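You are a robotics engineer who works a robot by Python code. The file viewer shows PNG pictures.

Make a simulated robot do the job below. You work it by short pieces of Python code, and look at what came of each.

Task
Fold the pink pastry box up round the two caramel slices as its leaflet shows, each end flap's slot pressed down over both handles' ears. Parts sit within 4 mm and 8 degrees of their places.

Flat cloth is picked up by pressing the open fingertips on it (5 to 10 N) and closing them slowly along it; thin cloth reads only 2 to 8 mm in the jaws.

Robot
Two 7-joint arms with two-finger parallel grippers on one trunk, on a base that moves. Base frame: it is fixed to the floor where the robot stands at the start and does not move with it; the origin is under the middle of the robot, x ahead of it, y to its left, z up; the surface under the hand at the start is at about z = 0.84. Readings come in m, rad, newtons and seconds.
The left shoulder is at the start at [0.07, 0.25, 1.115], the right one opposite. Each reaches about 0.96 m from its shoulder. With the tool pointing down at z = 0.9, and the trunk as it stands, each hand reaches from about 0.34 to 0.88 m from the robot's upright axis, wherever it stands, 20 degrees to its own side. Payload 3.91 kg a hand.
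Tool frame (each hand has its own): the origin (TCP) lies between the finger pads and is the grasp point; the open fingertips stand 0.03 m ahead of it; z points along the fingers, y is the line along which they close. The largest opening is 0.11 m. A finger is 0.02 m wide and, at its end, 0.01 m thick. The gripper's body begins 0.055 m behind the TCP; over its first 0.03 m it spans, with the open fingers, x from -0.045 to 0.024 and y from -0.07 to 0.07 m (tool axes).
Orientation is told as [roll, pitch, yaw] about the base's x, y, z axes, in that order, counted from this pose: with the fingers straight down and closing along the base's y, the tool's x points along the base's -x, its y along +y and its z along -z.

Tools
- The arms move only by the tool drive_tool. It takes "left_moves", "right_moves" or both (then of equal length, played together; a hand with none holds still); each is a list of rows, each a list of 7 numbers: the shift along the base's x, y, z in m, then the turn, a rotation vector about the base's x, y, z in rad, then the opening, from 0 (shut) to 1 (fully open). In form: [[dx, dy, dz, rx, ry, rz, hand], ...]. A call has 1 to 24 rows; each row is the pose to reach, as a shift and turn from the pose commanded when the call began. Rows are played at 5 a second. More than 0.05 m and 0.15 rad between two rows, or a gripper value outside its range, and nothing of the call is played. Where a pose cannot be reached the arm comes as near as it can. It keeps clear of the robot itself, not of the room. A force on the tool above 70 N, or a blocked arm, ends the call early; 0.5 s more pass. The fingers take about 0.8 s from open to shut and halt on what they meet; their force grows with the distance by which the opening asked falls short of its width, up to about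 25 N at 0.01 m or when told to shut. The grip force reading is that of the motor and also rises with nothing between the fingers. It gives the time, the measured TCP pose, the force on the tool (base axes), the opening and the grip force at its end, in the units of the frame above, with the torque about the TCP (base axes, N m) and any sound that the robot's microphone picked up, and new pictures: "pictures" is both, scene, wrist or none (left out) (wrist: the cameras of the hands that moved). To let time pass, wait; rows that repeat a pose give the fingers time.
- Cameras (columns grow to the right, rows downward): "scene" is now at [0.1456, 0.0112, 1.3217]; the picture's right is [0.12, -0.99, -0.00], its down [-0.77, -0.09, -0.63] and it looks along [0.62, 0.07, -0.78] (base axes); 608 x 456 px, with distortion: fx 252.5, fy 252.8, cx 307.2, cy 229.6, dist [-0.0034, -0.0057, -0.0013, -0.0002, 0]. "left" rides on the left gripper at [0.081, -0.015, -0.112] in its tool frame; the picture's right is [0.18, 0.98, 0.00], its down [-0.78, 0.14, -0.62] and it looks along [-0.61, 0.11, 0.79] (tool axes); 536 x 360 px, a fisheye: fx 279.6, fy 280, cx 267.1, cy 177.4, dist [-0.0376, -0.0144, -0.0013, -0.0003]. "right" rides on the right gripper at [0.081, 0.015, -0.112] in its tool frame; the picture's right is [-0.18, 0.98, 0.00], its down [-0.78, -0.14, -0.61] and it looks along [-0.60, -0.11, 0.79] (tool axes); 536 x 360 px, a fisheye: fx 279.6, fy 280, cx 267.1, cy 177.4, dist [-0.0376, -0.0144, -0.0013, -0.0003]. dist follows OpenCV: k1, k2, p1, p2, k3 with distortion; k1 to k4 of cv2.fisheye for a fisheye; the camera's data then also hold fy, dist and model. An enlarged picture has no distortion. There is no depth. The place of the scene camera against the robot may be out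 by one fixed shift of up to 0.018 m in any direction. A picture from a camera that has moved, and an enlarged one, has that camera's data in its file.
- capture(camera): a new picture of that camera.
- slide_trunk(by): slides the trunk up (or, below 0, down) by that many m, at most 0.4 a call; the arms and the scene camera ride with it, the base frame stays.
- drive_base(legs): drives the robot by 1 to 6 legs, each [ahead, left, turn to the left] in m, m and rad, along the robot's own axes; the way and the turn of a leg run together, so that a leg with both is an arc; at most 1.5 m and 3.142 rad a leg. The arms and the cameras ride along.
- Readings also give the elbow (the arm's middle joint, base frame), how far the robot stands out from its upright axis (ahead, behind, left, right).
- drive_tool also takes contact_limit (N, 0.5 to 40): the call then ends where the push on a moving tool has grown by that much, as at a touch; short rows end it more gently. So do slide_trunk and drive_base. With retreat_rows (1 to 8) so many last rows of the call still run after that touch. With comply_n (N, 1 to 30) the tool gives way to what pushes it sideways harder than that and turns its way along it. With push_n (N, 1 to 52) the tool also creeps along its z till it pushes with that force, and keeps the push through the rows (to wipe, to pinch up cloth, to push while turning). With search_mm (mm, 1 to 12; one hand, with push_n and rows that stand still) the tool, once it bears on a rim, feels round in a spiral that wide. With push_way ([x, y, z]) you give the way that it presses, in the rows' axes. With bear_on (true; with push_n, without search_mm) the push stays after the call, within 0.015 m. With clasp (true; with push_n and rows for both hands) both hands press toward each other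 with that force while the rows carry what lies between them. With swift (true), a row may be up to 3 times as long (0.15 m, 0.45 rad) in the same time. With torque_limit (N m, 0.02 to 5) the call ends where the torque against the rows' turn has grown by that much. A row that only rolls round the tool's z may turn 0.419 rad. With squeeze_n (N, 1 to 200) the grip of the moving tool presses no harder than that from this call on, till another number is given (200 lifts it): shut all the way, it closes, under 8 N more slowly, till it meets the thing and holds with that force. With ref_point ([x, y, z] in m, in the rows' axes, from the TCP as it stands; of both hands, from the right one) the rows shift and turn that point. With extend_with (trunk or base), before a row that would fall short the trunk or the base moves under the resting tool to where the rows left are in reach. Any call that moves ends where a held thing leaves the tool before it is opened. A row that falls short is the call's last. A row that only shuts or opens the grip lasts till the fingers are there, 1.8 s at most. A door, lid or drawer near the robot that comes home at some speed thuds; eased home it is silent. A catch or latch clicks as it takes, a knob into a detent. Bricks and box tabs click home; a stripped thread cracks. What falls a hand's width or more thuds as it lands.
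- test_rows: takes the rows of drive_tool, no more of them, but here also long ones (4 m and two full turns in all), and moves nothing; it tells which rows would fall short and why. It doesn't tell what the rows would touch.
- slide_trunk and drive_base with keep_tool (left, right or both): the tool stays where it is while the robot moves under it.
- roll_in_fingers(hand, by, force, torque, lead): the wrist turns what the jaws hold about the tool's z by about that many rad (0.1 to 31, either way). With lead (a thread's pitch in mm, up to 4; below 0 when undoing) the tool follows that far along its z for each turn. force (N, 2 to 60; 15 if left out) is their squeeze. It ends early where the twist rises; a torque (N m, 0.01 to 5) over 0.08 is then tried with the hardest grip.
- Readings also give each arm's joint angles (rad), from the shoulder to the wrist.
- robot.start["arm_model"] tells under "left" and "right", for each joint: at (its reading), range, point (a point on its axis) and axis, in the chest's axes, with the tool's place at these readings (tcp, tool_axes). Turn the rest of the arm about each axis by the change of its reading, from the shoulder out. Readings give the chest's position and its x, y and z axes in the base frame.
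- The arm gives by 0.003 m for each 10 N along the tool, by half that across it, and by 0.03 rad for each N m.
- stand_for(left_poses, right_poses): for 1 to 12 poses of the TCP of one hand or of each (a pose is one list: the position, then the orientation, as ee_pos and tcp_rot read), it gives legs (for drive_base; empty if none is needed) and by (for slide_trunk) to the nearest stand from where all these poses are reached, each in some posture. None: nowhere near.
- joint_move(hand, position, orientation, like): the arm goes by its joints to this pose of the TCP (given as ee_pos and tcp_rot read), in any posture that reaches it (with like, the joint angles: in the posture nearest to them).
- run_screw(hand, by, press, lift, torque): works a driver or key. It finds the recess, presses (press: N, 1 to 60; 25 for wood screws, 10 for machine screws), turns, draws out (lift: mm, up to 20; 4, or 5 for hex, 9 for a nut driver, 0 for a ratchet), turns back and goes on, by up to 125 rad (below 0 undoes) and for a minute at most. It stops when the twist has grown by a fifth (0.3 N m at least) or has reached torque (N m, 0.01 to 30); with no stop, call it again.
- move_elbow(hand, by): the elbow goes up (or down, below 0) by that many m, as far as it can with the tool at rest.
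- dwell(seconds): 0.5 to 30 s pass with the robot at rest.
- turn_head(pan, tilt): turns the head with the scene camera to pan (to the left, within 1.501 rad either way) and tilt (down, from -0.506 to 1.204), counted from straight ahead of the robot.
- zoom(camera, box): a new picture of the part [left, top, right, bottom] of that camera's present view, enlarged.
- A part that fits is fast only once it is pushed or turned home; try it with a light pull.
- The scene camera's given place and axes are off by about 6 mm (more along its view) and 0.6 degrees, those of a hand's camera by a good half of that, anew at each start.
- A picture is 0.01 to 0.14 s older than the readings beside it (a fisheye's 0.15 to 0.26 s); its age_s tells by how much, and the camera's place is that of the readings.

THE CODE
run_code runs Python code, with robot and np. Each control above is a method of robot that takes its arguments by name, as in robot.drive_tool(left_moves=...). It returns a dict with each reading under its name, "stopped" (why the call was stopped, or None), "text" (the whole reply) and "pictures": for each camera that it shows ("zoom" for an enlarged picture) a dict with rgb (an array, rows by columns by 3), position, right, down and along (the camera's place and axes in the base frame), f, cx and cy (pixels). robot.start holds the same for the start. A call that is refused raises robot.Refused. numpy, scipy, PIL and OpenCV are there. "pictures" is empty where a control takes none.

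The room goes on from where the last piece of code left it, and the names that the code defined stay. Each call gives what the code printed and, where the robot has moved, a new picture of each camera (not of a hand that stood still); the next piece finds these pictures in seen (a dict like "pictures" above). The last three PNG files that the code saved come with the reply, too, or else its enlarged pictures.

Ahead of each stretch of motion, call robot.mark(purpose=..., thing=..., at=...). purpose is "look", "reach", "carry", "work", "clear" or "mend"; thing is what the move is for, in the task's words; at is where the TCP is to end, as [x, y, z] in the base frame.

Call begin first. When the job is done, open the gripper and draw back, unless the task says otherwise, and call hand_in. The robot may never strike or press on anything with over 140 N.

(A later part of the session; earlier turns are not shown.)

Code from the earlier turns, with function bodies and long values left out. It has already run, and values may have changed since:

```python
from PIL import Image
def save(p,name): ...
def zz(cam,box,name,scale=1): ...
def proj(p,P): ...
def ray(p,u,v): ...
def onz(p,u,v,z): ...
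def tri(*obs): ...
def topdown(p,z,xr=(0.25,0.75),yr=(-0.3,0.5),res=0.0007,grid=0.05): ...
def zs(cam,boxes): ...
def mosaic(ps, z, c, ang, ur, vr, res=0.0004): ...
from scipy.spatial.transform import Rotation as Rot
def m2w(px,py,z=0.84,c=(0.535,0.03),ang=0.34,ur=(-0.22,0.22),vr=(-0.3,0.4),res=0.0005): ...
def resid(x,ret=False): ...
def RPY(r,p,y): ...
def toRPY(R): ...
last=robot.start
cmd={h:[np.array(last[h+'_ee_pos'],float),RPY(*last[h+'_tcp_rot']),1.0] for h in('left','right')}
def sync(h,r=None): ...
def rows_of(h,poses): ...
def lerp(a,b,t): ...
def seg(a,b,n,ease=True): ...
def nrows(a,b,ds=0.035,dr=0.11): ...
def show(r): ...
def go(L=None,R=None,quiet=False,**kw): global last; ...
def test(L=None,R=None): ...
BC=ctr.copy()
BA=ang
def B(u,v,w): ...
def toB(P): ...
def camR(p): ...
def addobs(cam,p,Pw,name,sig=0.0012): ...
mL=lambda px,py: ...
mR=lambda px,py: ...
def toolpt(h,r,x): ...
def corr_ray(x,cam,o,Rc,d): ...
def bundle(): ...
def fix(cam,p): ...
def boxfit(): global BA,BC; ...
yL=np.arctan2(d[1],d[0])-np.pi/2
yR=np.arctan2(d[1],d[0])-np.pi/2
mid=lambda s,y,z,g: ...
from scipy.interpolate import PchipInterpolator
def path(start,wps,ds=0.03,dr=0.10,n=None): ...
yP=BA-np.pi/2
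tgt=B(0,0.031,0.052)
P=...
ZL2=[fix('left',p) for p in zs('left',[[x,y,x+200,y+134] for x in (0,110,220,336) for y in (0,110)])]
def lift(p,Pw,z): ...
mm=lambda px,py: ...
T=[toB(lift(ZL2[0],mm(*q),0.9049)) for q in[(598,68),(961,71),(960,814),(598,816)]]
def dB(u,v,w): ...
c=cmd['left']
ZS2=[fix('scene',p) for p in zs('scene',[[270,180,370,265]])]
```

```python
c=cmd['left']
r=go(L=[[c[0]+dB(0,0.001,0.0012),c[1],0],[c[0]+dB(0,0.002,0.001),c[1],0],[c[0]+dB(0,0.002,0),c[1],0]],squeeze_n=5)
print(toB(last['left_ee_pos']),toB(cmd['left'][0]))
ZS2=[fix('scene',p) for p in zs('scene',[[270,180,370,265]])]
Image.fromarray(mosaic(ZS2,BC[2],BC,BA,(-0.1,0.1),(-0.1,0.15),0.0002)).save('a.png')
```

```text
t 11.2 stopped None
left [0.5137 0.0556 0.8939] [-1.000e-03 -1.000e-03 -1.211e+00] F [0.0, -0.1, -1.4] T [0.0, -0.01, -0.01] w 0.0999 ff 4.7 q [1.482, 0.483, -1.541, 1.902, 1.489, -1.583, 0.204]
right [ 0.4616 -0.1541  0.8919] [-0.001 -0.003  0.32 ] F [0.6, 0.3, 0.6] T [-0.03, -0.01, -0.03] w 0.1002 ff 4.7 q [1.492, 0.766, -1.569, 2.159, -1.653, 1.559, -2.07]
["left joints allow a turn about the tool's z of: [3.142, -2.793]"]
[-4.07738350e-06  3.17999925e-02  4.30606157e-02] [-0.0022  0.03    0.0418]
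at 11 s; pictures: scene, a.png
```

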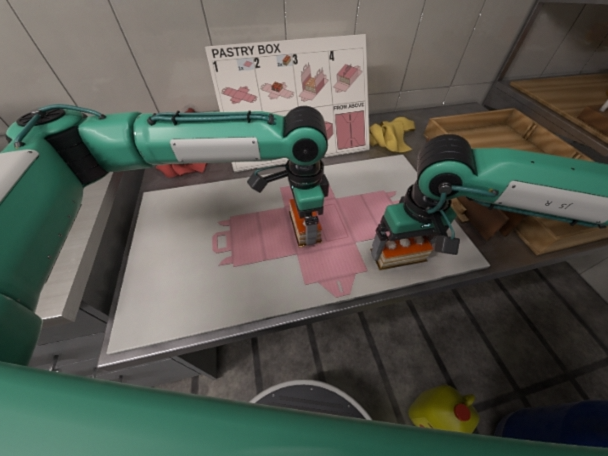

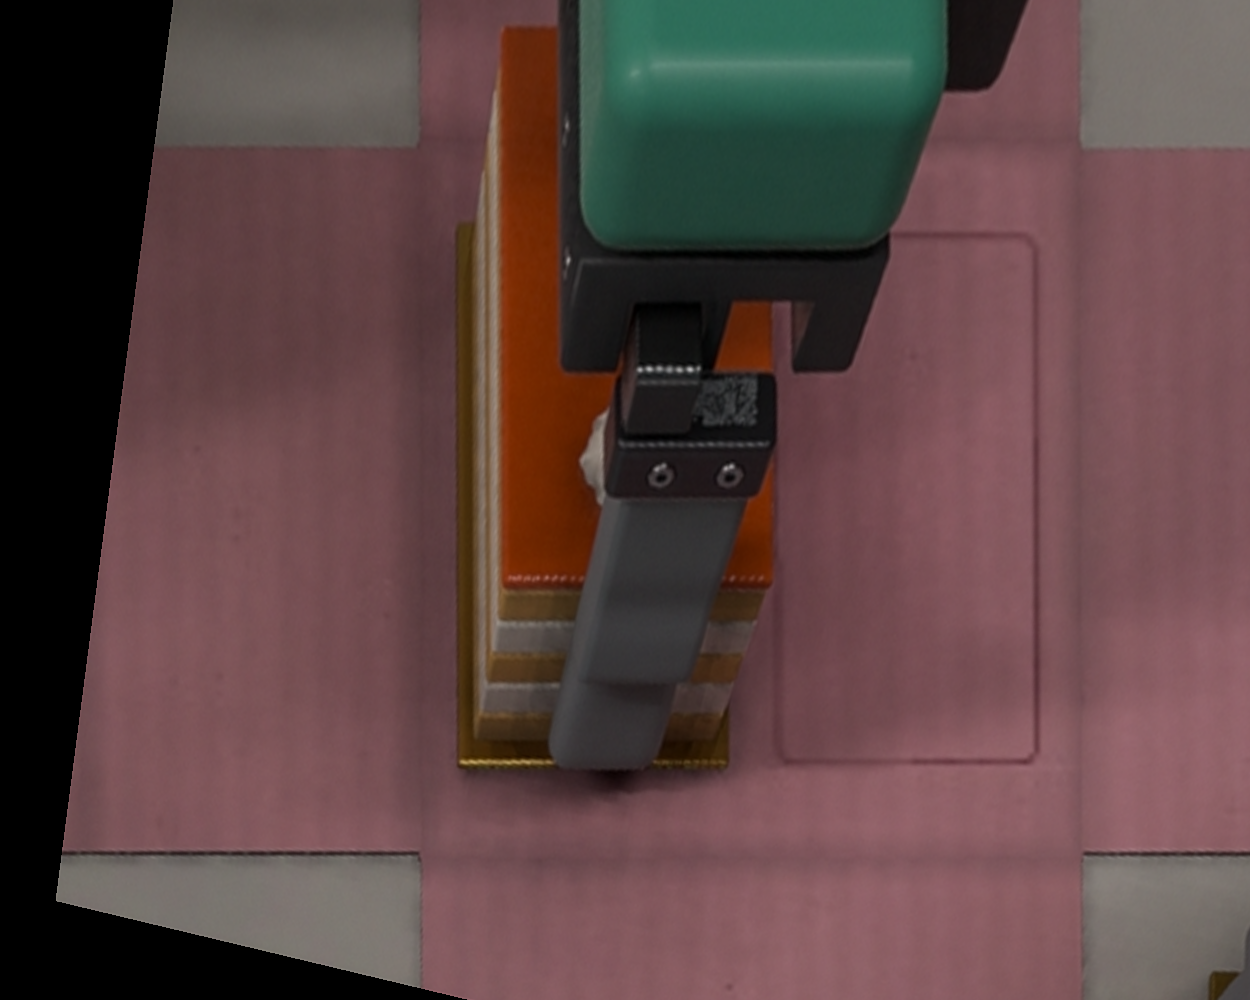

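```python
c=cmd['left']
robot.mark(purpose='clear',thing='left caramel slice',at=list(map(float,c[0])))
r=go(L=[[c[0],c[1],1]],quiet=True)
c=cmd['left'];cr=cmd['right']
tl=[B(-0.001,0.223,0.048),RPY(0,0,yP),0.064/0.11]
PL=path(c,[[B(-0.002,0.05,0.058),c[1],1],[B(-0.002,0.11,0.068),c[1],1],[B(-0.001,0.19,0.06),c[1],0.68],tl],n=11)
tr=B(-0.001,-0.032,0.052)
PR=path(cr,[[cr[0]+[0,0,0.02],cr[1],0],[B(-0.075,-0.115,0.08),RPY(0,0,0.55*yR+0.45*yP),0],[B(-0.004,-0.045,0.07),RPY(0,0,yP),0],[tr,RPY(0,0,yP),0]],n=19)
print(len(PL),len(PR),max(Rot.from_matrix(b[1]@a[1].T).magnitude() for a,b in zip(PR[:-1],PR[1:])))
robot.mark(purpose='carry',thing='right caramel slice',at=list(map(float,B(0,-0.031,0.041))))
r=go(PL,PR+[PR[-1]],squeeze_n=5)
print(toB(last['left_ee_pos']),toB(last['right_ee_pos']))
def wz(cam): return [fix(cam,p) for p in zs(cam,[[x,y,x+200,y+134] for x in (0,110,220,336) for y in (0,110)])]
ZR2=wz('right');ZL2=wz('left')
ZS2=[fix('scene',p) for p in zs('scene',[[270,180,370,265]])]
Image.fromarray(mosaic(ZS2,BC[2],BC,BA,(-0.1,0.1),(-0.1,0.15),0.0002)).save('a.png')
Image.fromarray(mosaic(ZR2,BC[2],BC,BA,(-0.1,0.1),(-0.1,0.15),0.0002)).save('b.png')
Image.fromarray(mosaic(ZL2,BC[2],BC,BA,(-0.1,0.1),(0.1,0.3),0.0002)).save('c.png')
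```

```text
11 19 0.13740101959376594
t 16.3 stopped None
left [0.4466 0.2369 0.8978] [-0.002 -0.003 -1.211] F [0.5, 0.7, 0.3] T [0.0, -0.01, -0.02] w 0.0666 ff 0.0 q [1.473, 1.011, -1.527, 2.238, 1.503, -1.569, 0.016]
right [ 0.5377 -0.0057  0.9039] [-0.004 -0.004 -1.212] F [1.2, 0.4, -1.2] T [-0.02, 0.0, -0.01] w 0.1002 ff 4.6 q [1.515, 0.347, -1.546, 1.751, -1.623, 1.59, -0.529]
["left joints allow a turn about the tool's z of: [2.967, -2.967]", "right joints allow a turn about the tool's z of: [3.491, -2.443]"]
[0.00082928 0.22511685 0.04696062] [ 0.00094315 -0.03402396  0.05306062]
at 16 s; pictures: scene, right, left, a.png, b.png, c.png
```

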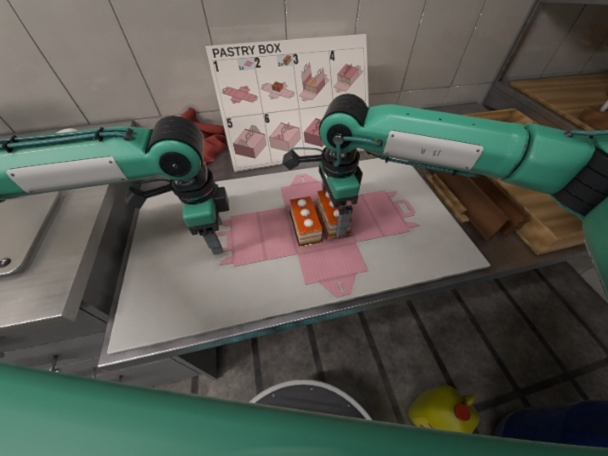

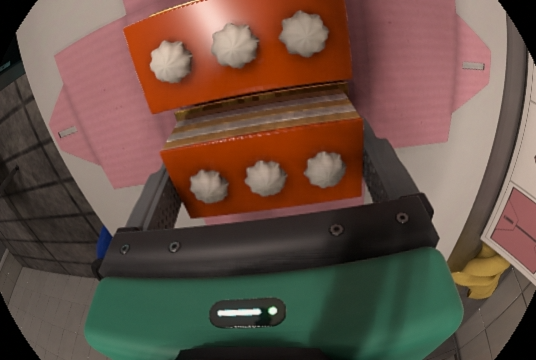

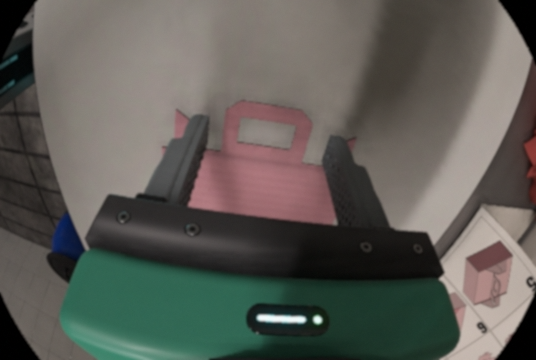

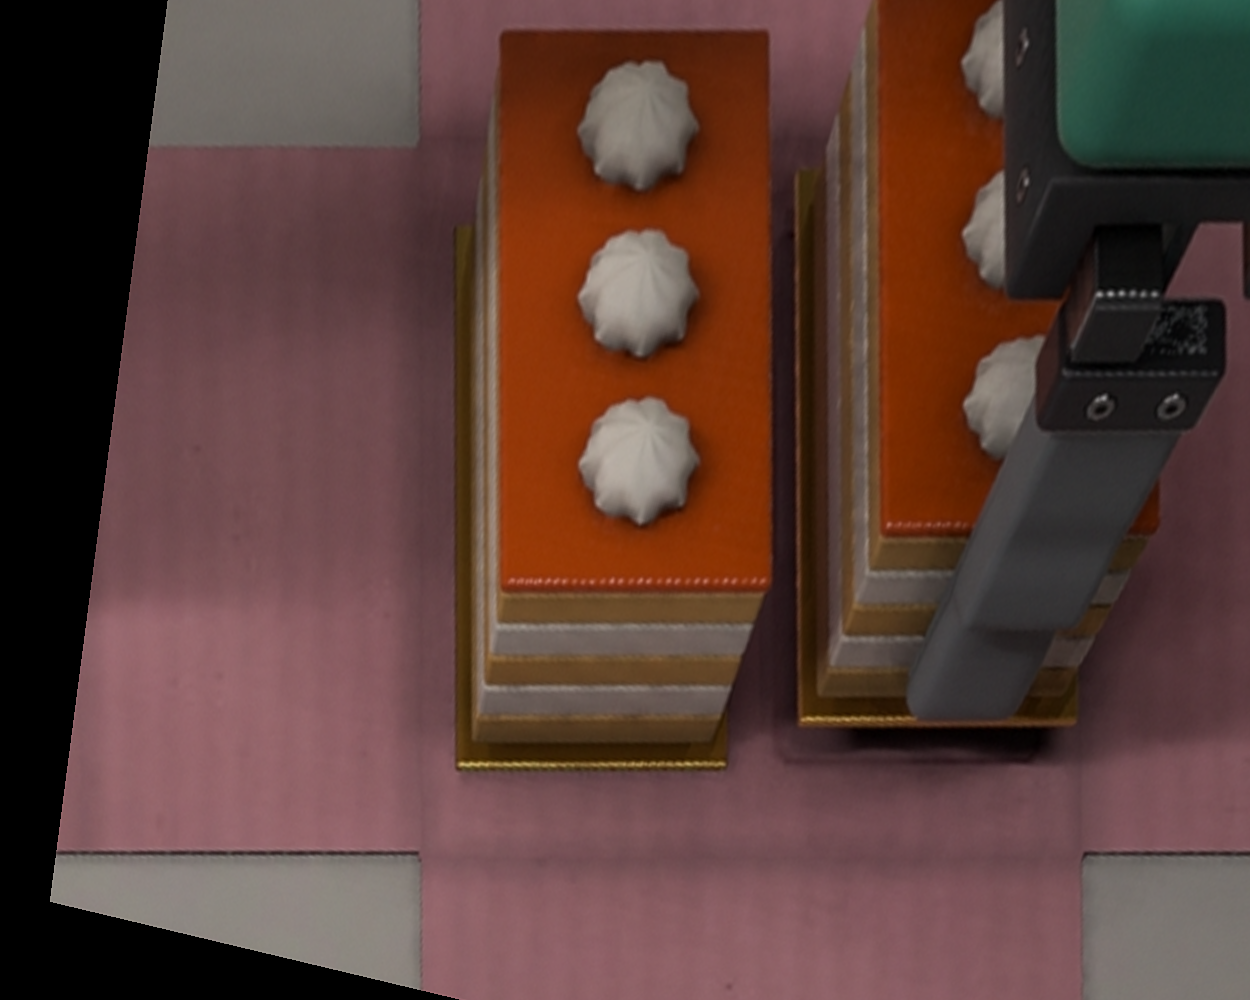

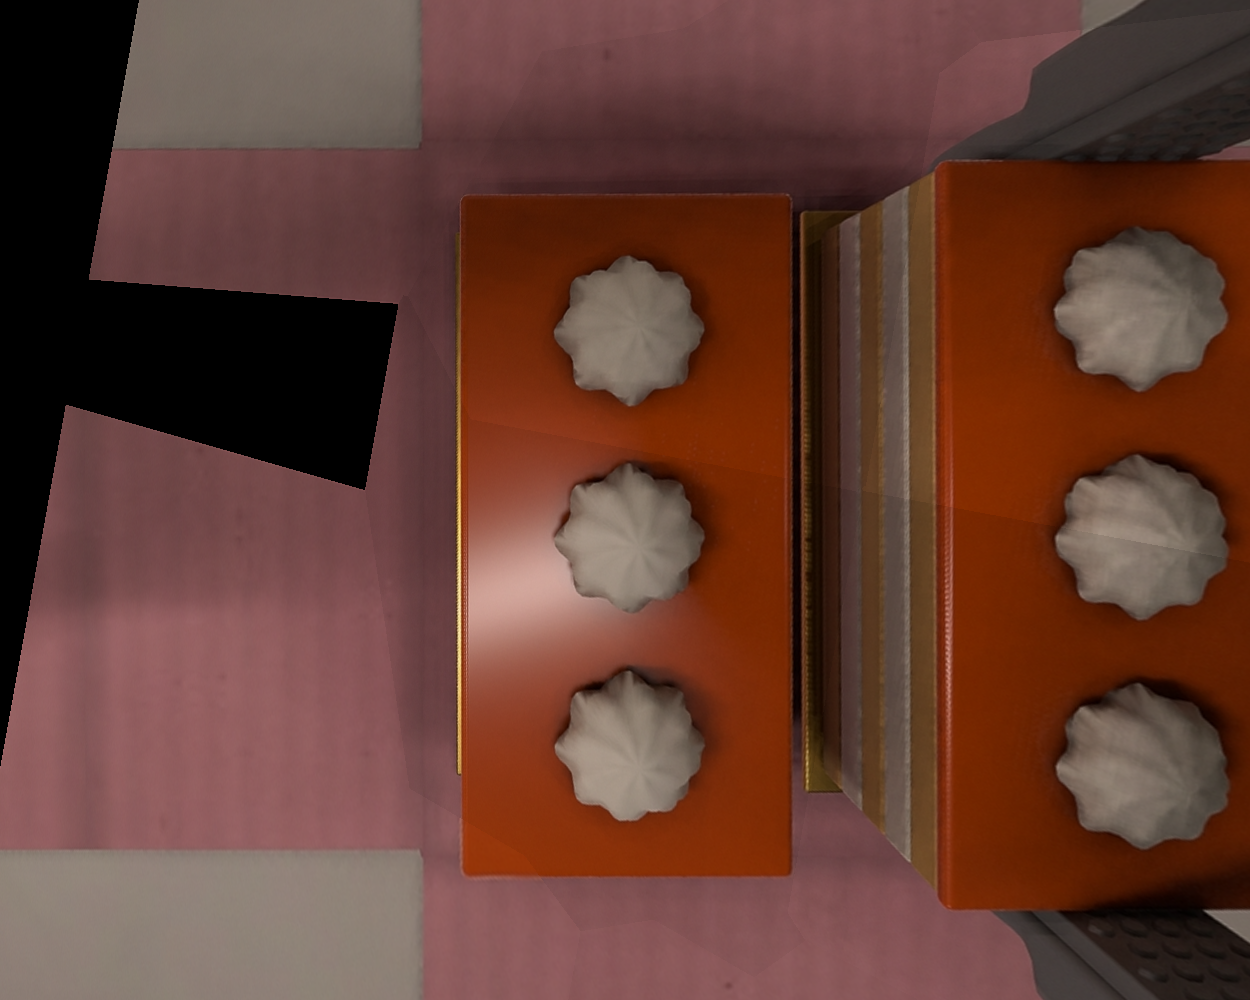

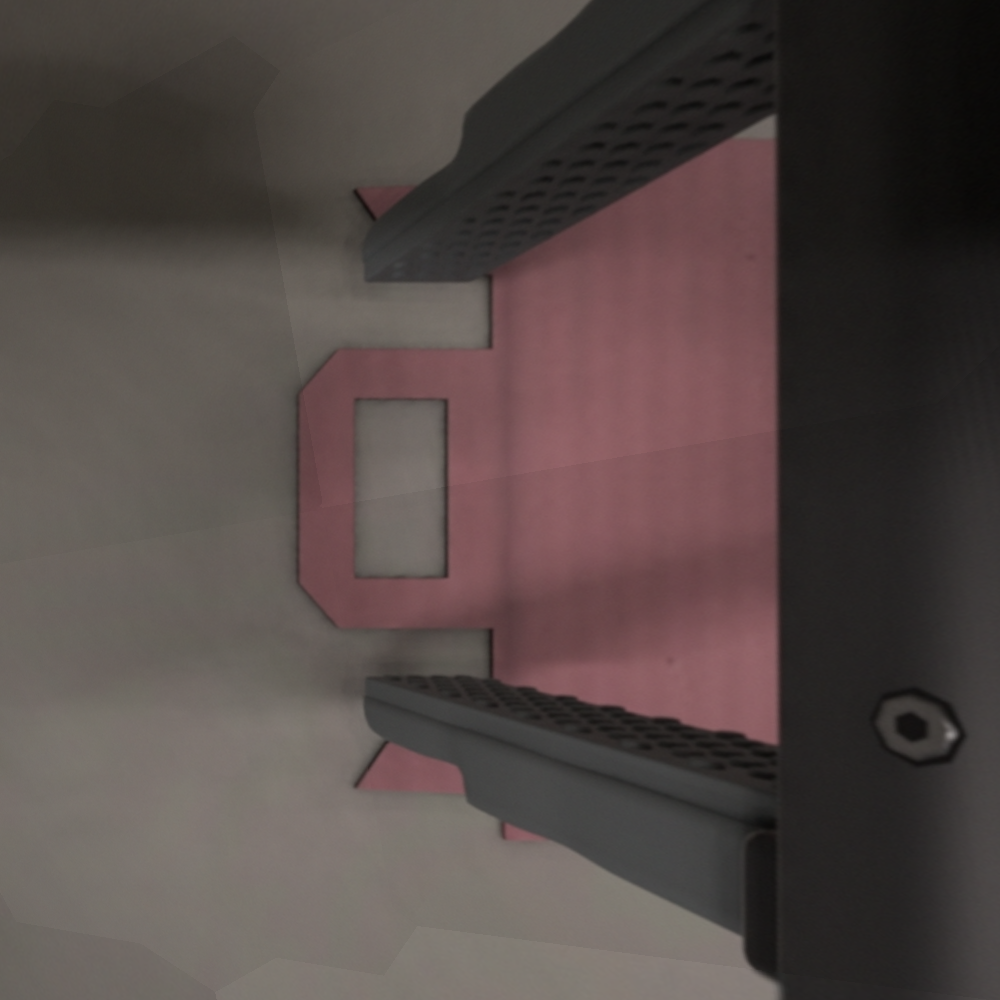

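```python
c=cmd['right']
r=go(R=[[c[0]+dB(-0.0003,0.0012,-0.004),c[1],0],[c[0]+dB(-0.0004,0.0016,-0.0085),c[1],0],[c[0]+dB(-0.0004,0.0016,-0.0112),c[1],0],[c[0]+dB(-0.0004,0.0016,-0.0112),c[1],0]],squeeze_n=5)
print(toB(last['right_ee_pos']))
ZS2=[fix('scene',p) for p in zs('scene',[[270,180,370,265]])]
Image.fromarray(mosaic(ZS2,BC[2],BC,BA,(-0.1,0.1),(-0.1,0.15),0.0002)).save('a.png')
mm=lambda px,py:m2w(px,py,BC[2],BC,BA,(-0.1,0.1),(0.1,0.3),0.0002)
Rt=RPY(*last['left_tcp_rot']);tp=np.array(last['left_ee_pos'])
for q in[(365,281),(475,281),(366,678),(475,678)]:
    o=ZL2[0]['position'];ot=Rt.T@(o-tp);dt=Rt.T@(mm(*q)-o);x=ot+dt*(0.03-ot[2])/dt[2];print(x.round(4),toB(tp+Rt@x).round(4))
for q in[(492,349),(492,628),(338,349),(338,628),(298,394),(298,582),(355,189),(355,787),(355,399),(448,577)]: print(toB(mm(*q)).round(4))
```

```text
t 17.3 stopped None
left [0.4456 0.2374 0.8973] [-1.000e-03 -4.000e-03 -1.211e+00] F [-0.2, -1.1, 0.3] T [-0.01, -0.02, -0.02] w 0.0639 ff 0.0 q [1.473, 1.012, -1.527, 2.239, 1.504, -1.569, 0.014]
right [ 0.5375 -0.0031  0.8928] [-0.002 -0.004 -1.212] F [-0.1, 0.2, 4.2] T [0.02, -0.05, 0.02] w 0.1002 ff 4.6 q [1.499, 0.34, -1.559, 1.749, -1.642, 1.574, -0.524]
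["right joints allow a turn about the tool's z of: [3.491, -2.443]"]
[ 0.00166884 -0.03151929  0.04196062]
[0.0093 0.038  0.03  ] [0.038  0.2352 0.0164]
[-0.0104  0.0379  0.03  ] [0.038  0.2155 0.0165]
[ 0.0092 -0.0332  0.03  ] [-0.0331  0.235   0.0165]
[-0.0102 -0.0332  0.03  ] [-0.0331  0.2155  0.0165]
[0.0302 0.2016 0.    ]
[-0.0256  0.2016  0.    ]
[0.0302 0.2324 0.    ]
[-0.0256  0.2324  0.    ]
[0.0212 0.2404 0.    ]
[-0.0164  0.2404  0.    ]
[0.0622 0.229  0.    ]
[-0.0574  0.229   0.    ]
[0.0202 0.229  0.    ]
[-0.0154  0.2104  0.    ]
at 17 s; pictures: scene, right, left, a.png
```

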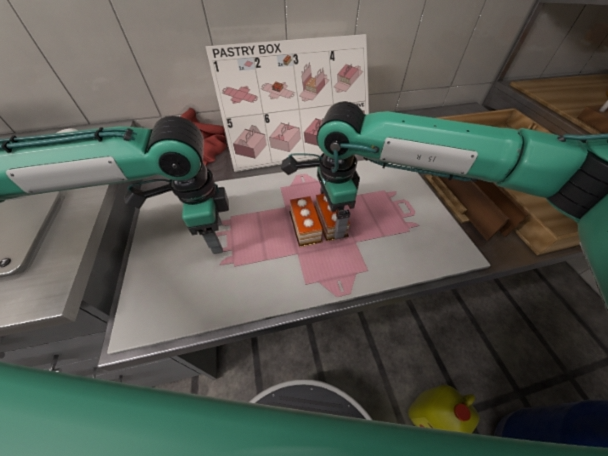

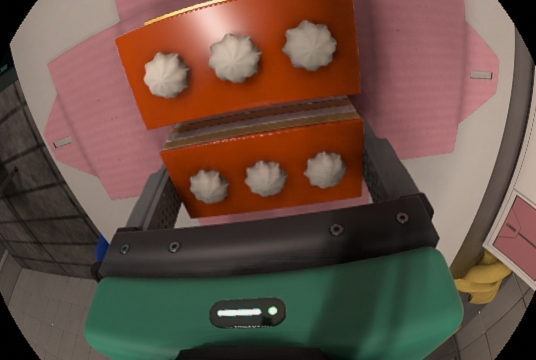

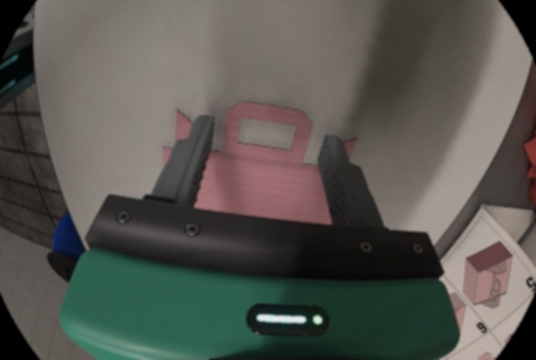

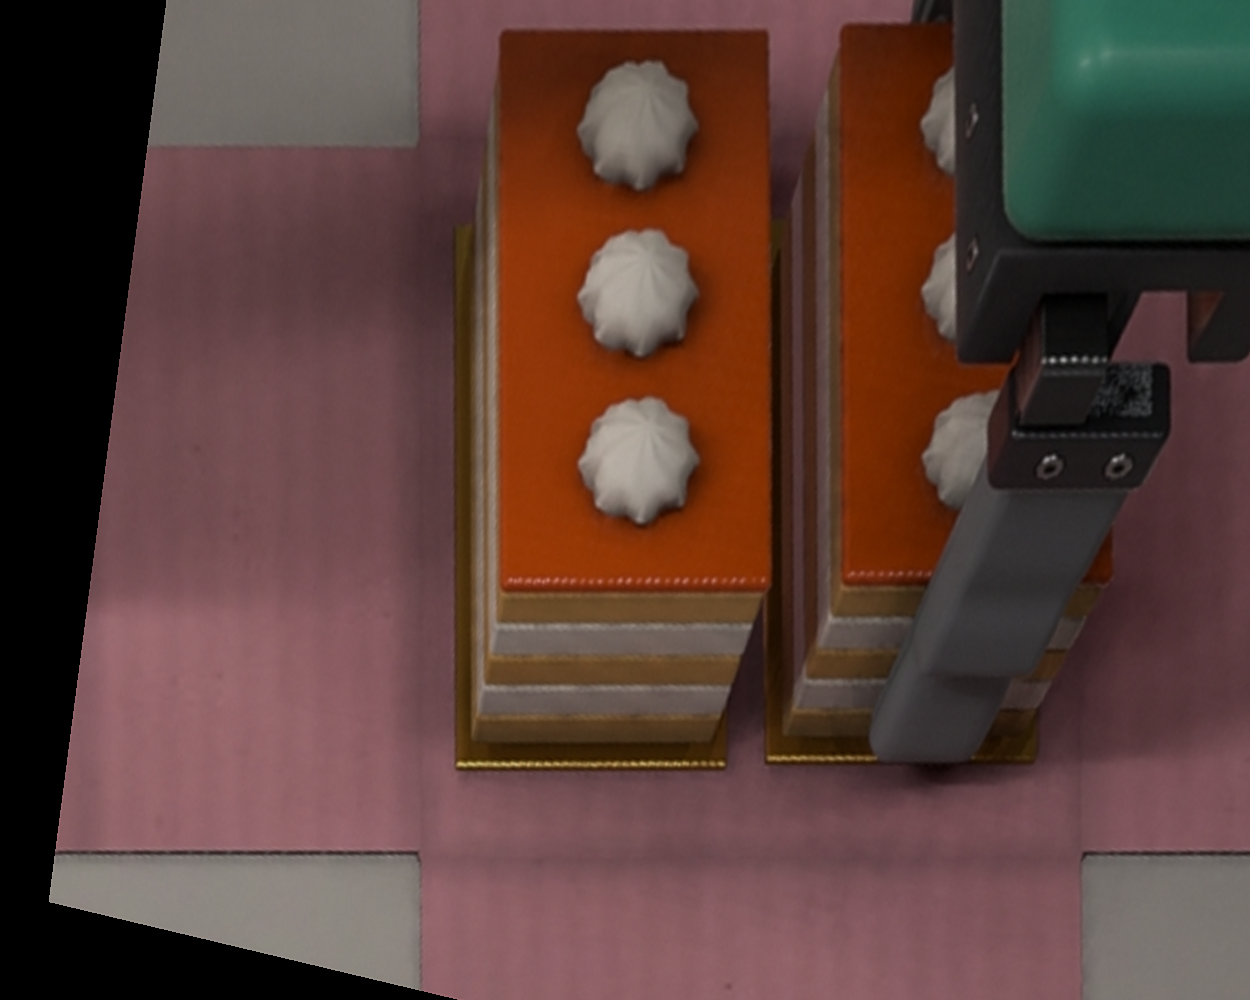

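```python
c=cmd['right']
robot.mark(purpose='clear',thing='right caramel slice',at=list(map(float,B(0,-0.223,0.048))))
r=go(R=[[c[0],c[1],1]],quiet=True,squeeze_n=12)
c=cmd['right'];cl=cmd['left']
tr=[B(-0.001,-0.221,0.048),RPY(0,0,yP),0.064/0.11]
PR=path(c,[[B(-0.001,-0.05,0.058),c[1],1],[B(-0.001,-0.11,0.068),c[1],0.95],[B(-0.001,-0.18,0.06),c[1],0.6],tr],n=11)
r=go(R=PR,squeeze_n=12)
robot.mark(purpose='reach',thing='left handle of the box',at=list(map(float,B(0,0.223,0.03))))
Rl=Rot.from_rotvec([0.001,0.003,0]).as_matrix()@cl[1]
r=go(L=[[cl[0]+dB(0,-0.001,-z),Rl,cl[2]] for z in(0.007,0.012,0.015,0.017,0.019,0.021,0.023)],contact_limit=3,squeeze_n=6)
print(toB(last['left_ee_pos']))
a=zz('left',[170,80,370,214],'a.png',2)
b=zz('scene',[195,215,255,275],'b.png',2)
```

```text
t 21.6 stopped None
left [0.4443 0.2368 0.8978] [-1.000e-03 -2.000e-03 -1.211e+00] F [0.3, 0.1, 0.0] T [0.0, 0.01, -0.02] w 0.0639 ff 0.1 q [1.473, 1.012, -1.527, 2.239, 1.504, -1.569, 0.014]
right [ 0.6029 -0.1842  0.8977] [ 0.002 -0.006 -1.209] F [0.7, 0.1, 0.2] T [0.0, 0.01, 0.01] w 0.0679 ff 0.1 q [1.496, 0.693, -1.529, 1.723, -1.635, 1.574, -0.904]
["right joints allow a turn about the tool's z of: [3.84, -2.094]"]
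t 23.3 stopped stopped in row 6 (left hand): the force on the tool changed by as much as was asked; the commanded pose now lies on the row's line, as far along as the tool got
left [0.4473 0.2361 0.8826] [-1.000e-03 -2.000e-03 -1.211e+00] F [-0.1, -0.4, 0.4] T [0.02, -0.01, -0.02] w 0.0639 ff 0.1 q [1.442, 1.007, -1.541, 2.231, 1.466, -1.546, 0.012]
right [ 0.6028 -0.184   0.8975] [-0.004 -0.005 -1.207] F [0.3, 0.7, -0.4] T [0.01, -0.01, -0.02] w 0.064 ff 0.1 q [1.497, 0.689, -1.529, 1.719, -1.634, 1.578, -0.906]
["left joints allow a turn about the tool's z of: [2.967, -2.967]", "stopped in row 6 (left hand): the force on the tool changed by as much as was asked; the commanded pose now lies on the row's line, as far along as the tool got"]
[0.0012038  0.22412199 0.03176062]
at 23 s; pictures: scene, right, left, a.png, b.png
```

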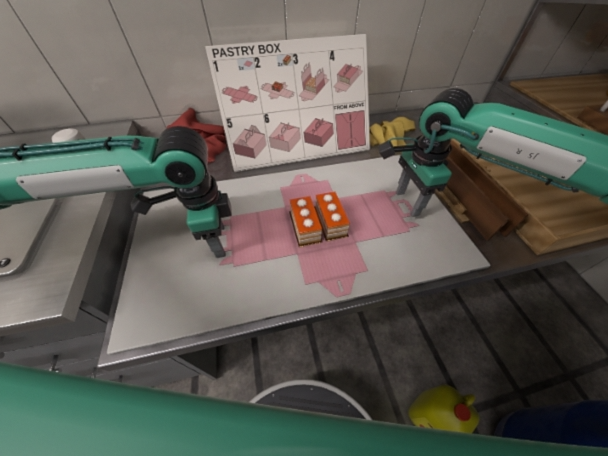

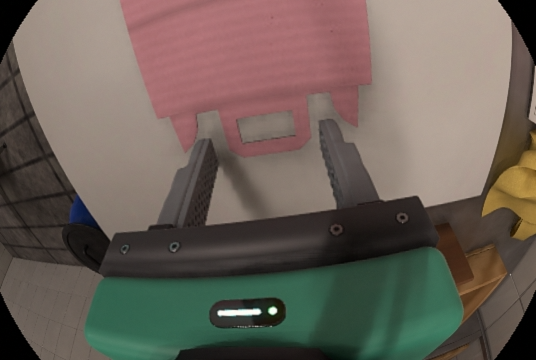

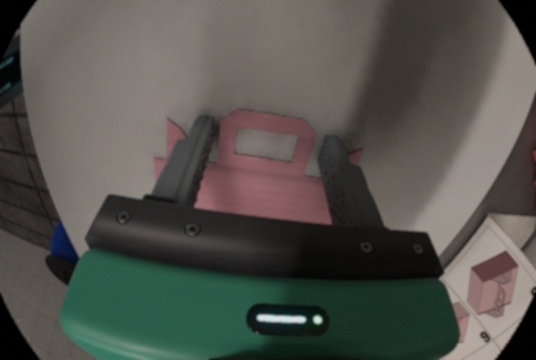

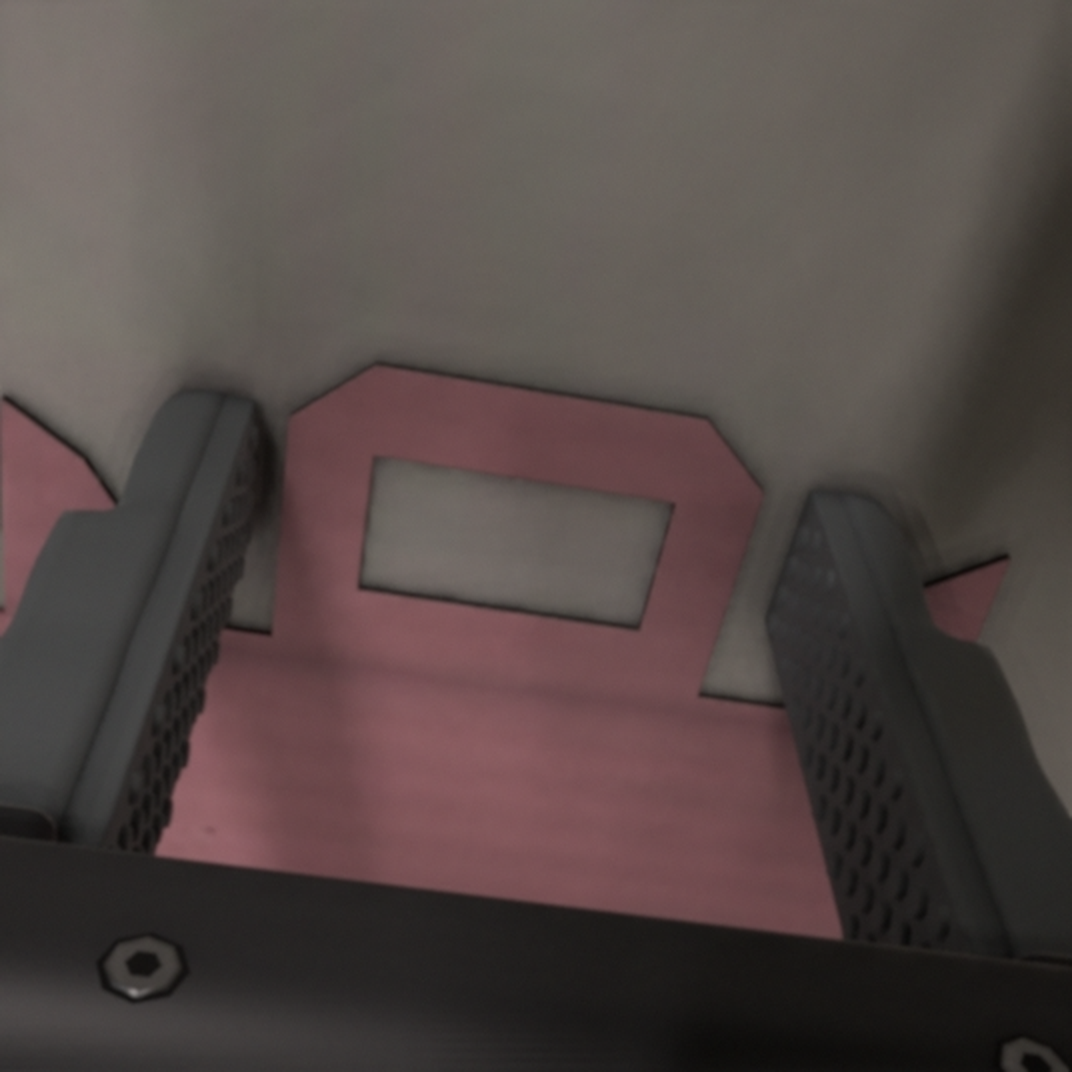

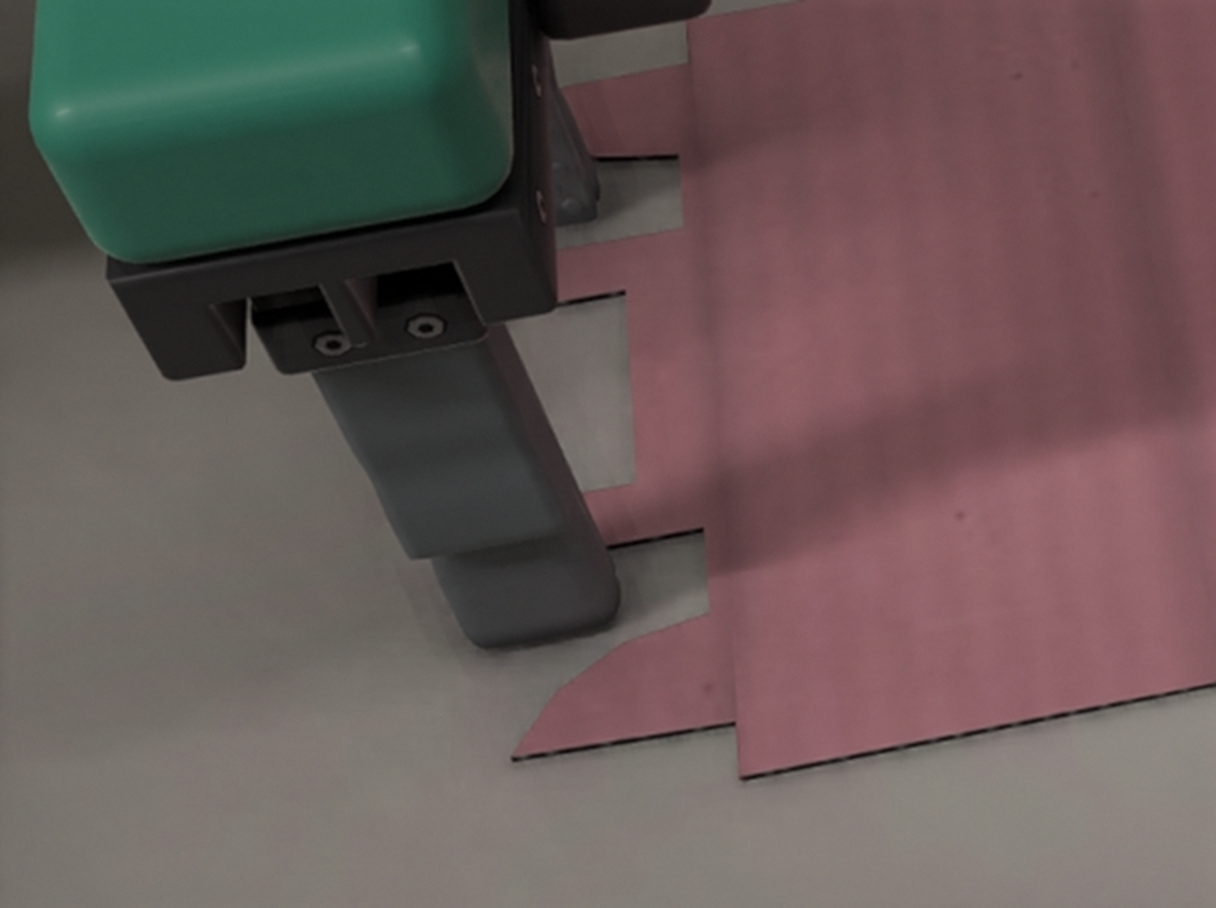

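```python
c=cmd['left']
robot.mark(purpose='work',thing='left handle of the box',at=list(map(float,c[0])))
r=go(L=[[c[0],c[1],c[2]]]*3,push_n=3,squeeze_n=7)
sync('left');c=cmd['left']
r=go(L=[[c[0],c[1],0.045/0.11]]*4,squeeze_n=7)
print(toB(last['left_ee_pos']))
a=zz('left',[170,80,370,214],'a.png',2)
b=zz('scene',[195,215,255,275],'b.png',2)
```

```text
t 24.2 stopped None
left [0.4472 0.2358 0.8825] [ 1.000e-03  1.000e-03 -1.211e+00] F [0.0, -0.8, 1.9] T [0.0, -0.04, -0.01] w 0.0638 ff 0.2 q [1.442, 1.005, -1.541, 2.231, 1.464, -1.548, 0.014]
right [ 0.6028 -0.184   0.8975] [-0.003 -0.005 -1.207] F [0.5, -0.2, -0.2] T [0.02, 0.0, 0.02] w 0.064 ff 0.1 q [1.496, 0.689, -1.529, 1.719, -1.634, 1.578, -0.906]
["left joints allow a turn about the tool's z of: [2.967, -2.967]"]
t 25.8 stopped None
left [0.4485 0.2368 0.8818] [ 1.000e-03  1.000e-03 -1.211e+00] F [0.3, -0.8, 3.0] T [-0.01, -0.05, -0.03] w 0.0552 ff 7.6 q [1.442, 1.004, -1.541, 2.231, 1.463, -1.55, 0.014]
right [ 0.6028 -0.1842  0.8976] [-0.003 -0.005 -1.207] F [-0.6, 0.2, -0.2] T [0.03, -0.01, -0.02] w 0.064 ff 0.1 q [1.497, 0.689, -1.529, 1.719, -1.634, 1.578, -0.906]
["left joints allow a turn about the tool's z of: [2.967, -2.967]"]
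[0.00257318 0.22435606 0.03096062]
at 26 s; pictures: scene, left, a.png, b.png
```

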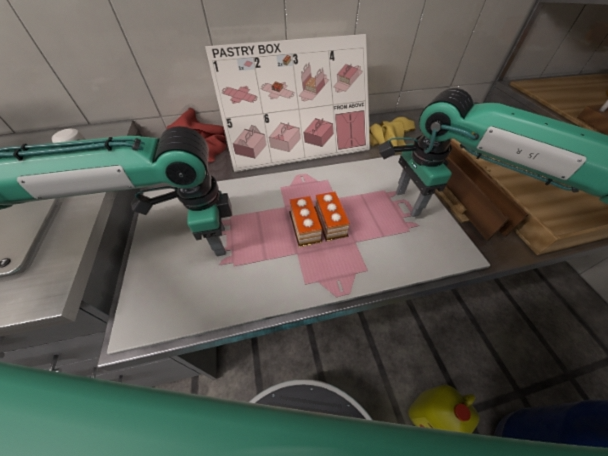

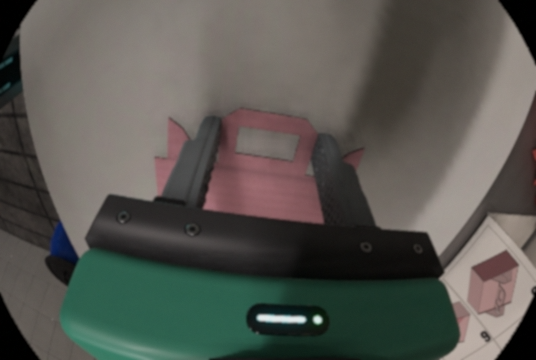

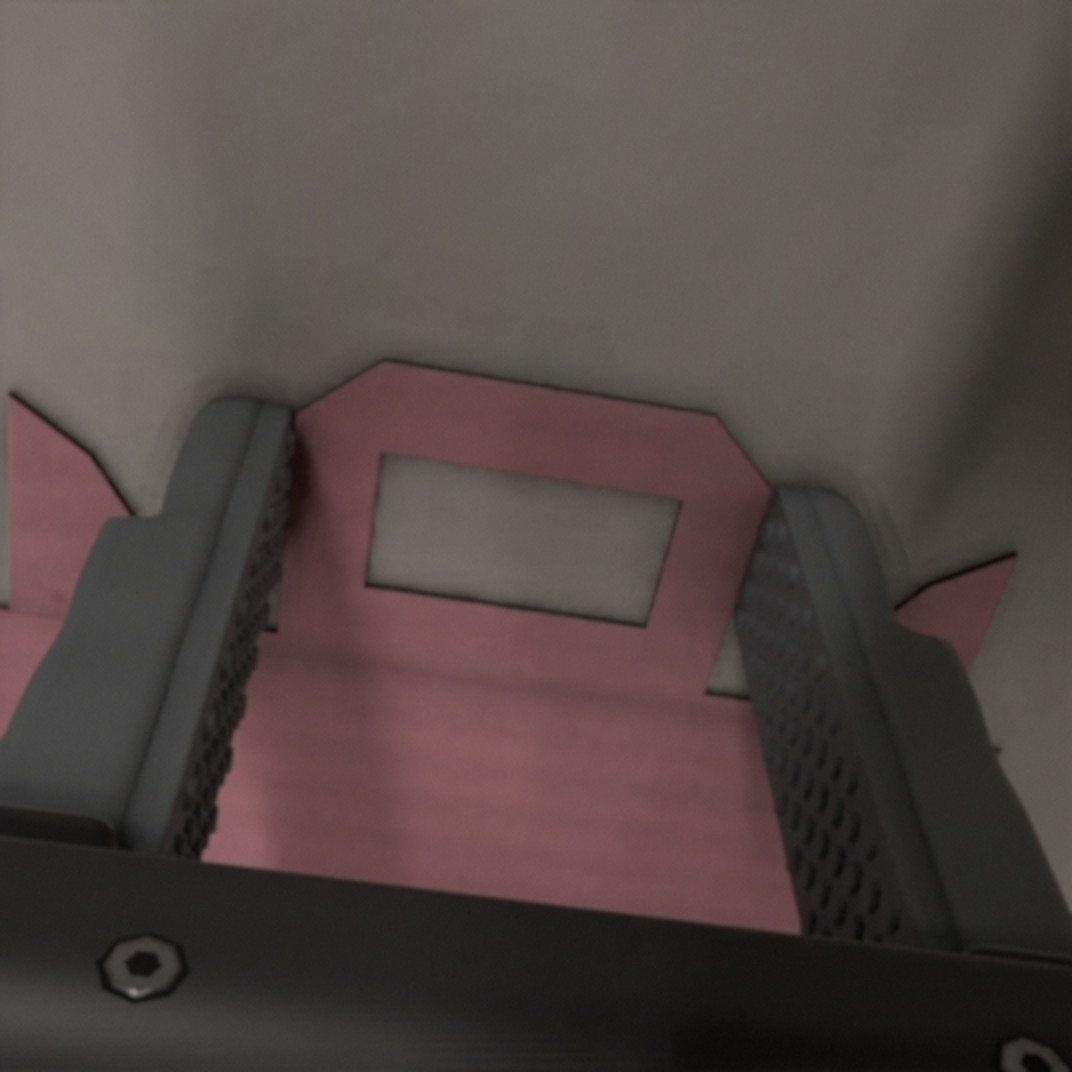

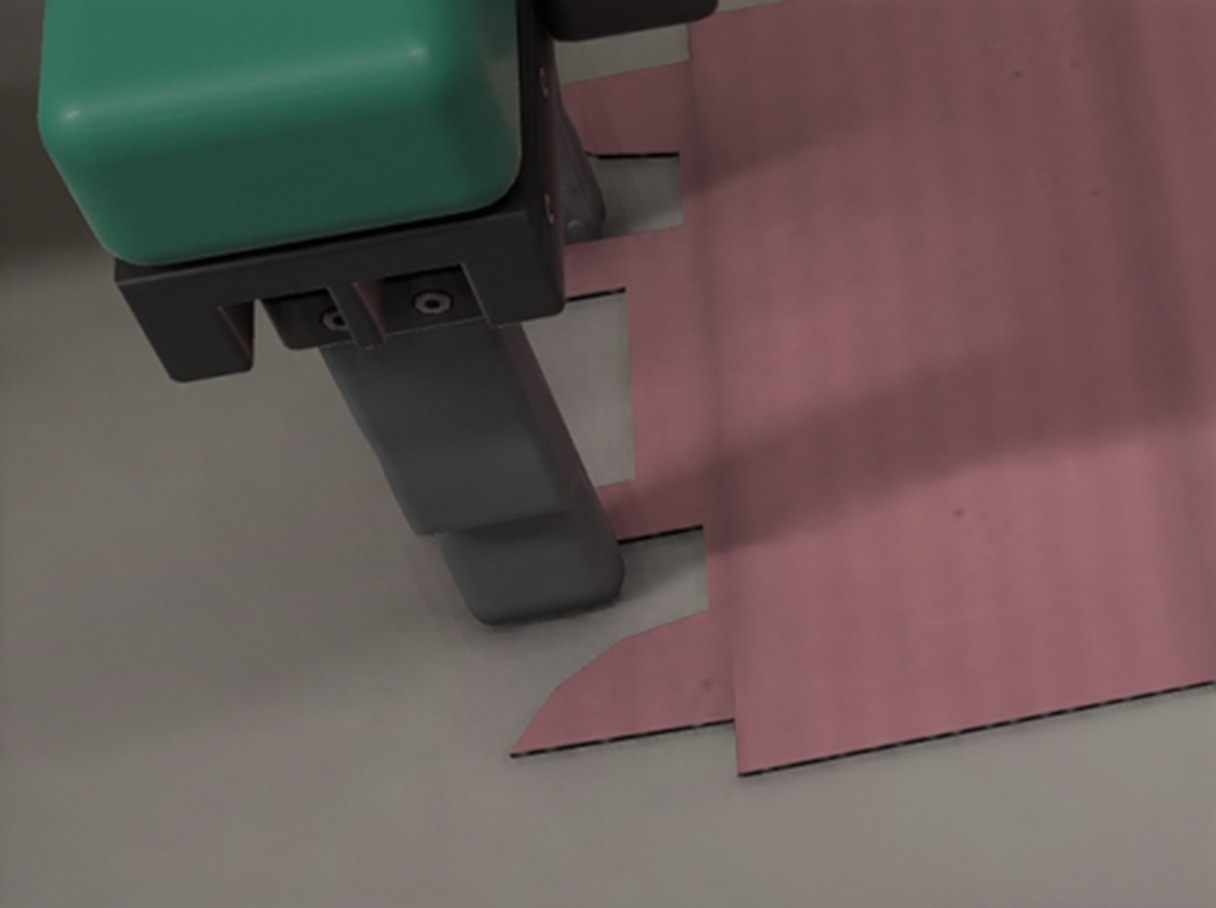

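```python
VA,L1,L2=0.0663,0.0673,0.0657
def Cpos(a,b):
    a,b=np.radians([a,b]);return np.array([VA+L1*np.cos(a)+L2*np.cos(a+b),L1*np.sin(a)+L2*np.sin(a+b)])
G0=[cmd['left'][0].copy(),cmd['left'][1].copy(),cmd['left'][2]]
def wing(G,s,a,b):
    d=Cpos(a,b)-Cpos(0,0);return [G[0]+dB(0,s*d[0],d[1]),G[1],G[2]]
P=[wing(G0,1,a,b) for a,b in[(0,3),(0,9),(2,15),(7,19),(14,22),(22,24),(30,25)]]
robot.mark(purpose='work',thing='left side wall of the box',at=list(map(float,P[-1][0])))
r=go(L=P,squeeze_n=7)
a=zz('left',[130,40,410,228],'a.png',2)
b=zz('scene',[195,160,355,280],'b.png',2)
```

```text
t 28.3 stopped None
left [0.4602 0.2005 0.9684] [-1.000e-03  3.000e-03 -1.211e+00] F [-0.2, 1.7, 0.1] T [0.05, 0.03, 0.0] w 0.0552 ff 6.8 q [1.573, 0.89, -1.429, 2.182, 1.653, -1.688, 0.086]
right [ 0.6028 -0.184   0.8977] [-0.003 -0.005 -1.207] F [0.3, 0.1, -0.8] T [-0.01, -0.02, 0.02] w 0.064 ff 0.0 q [1.497, 0.689, -1.529, 1.719, -1.634, 1.578, -0.904]
["left joints allow a turn about the tool's z of: [2.967, -2.967]"]
at 28 s; pictures: scene, left, a.png, b.png
```

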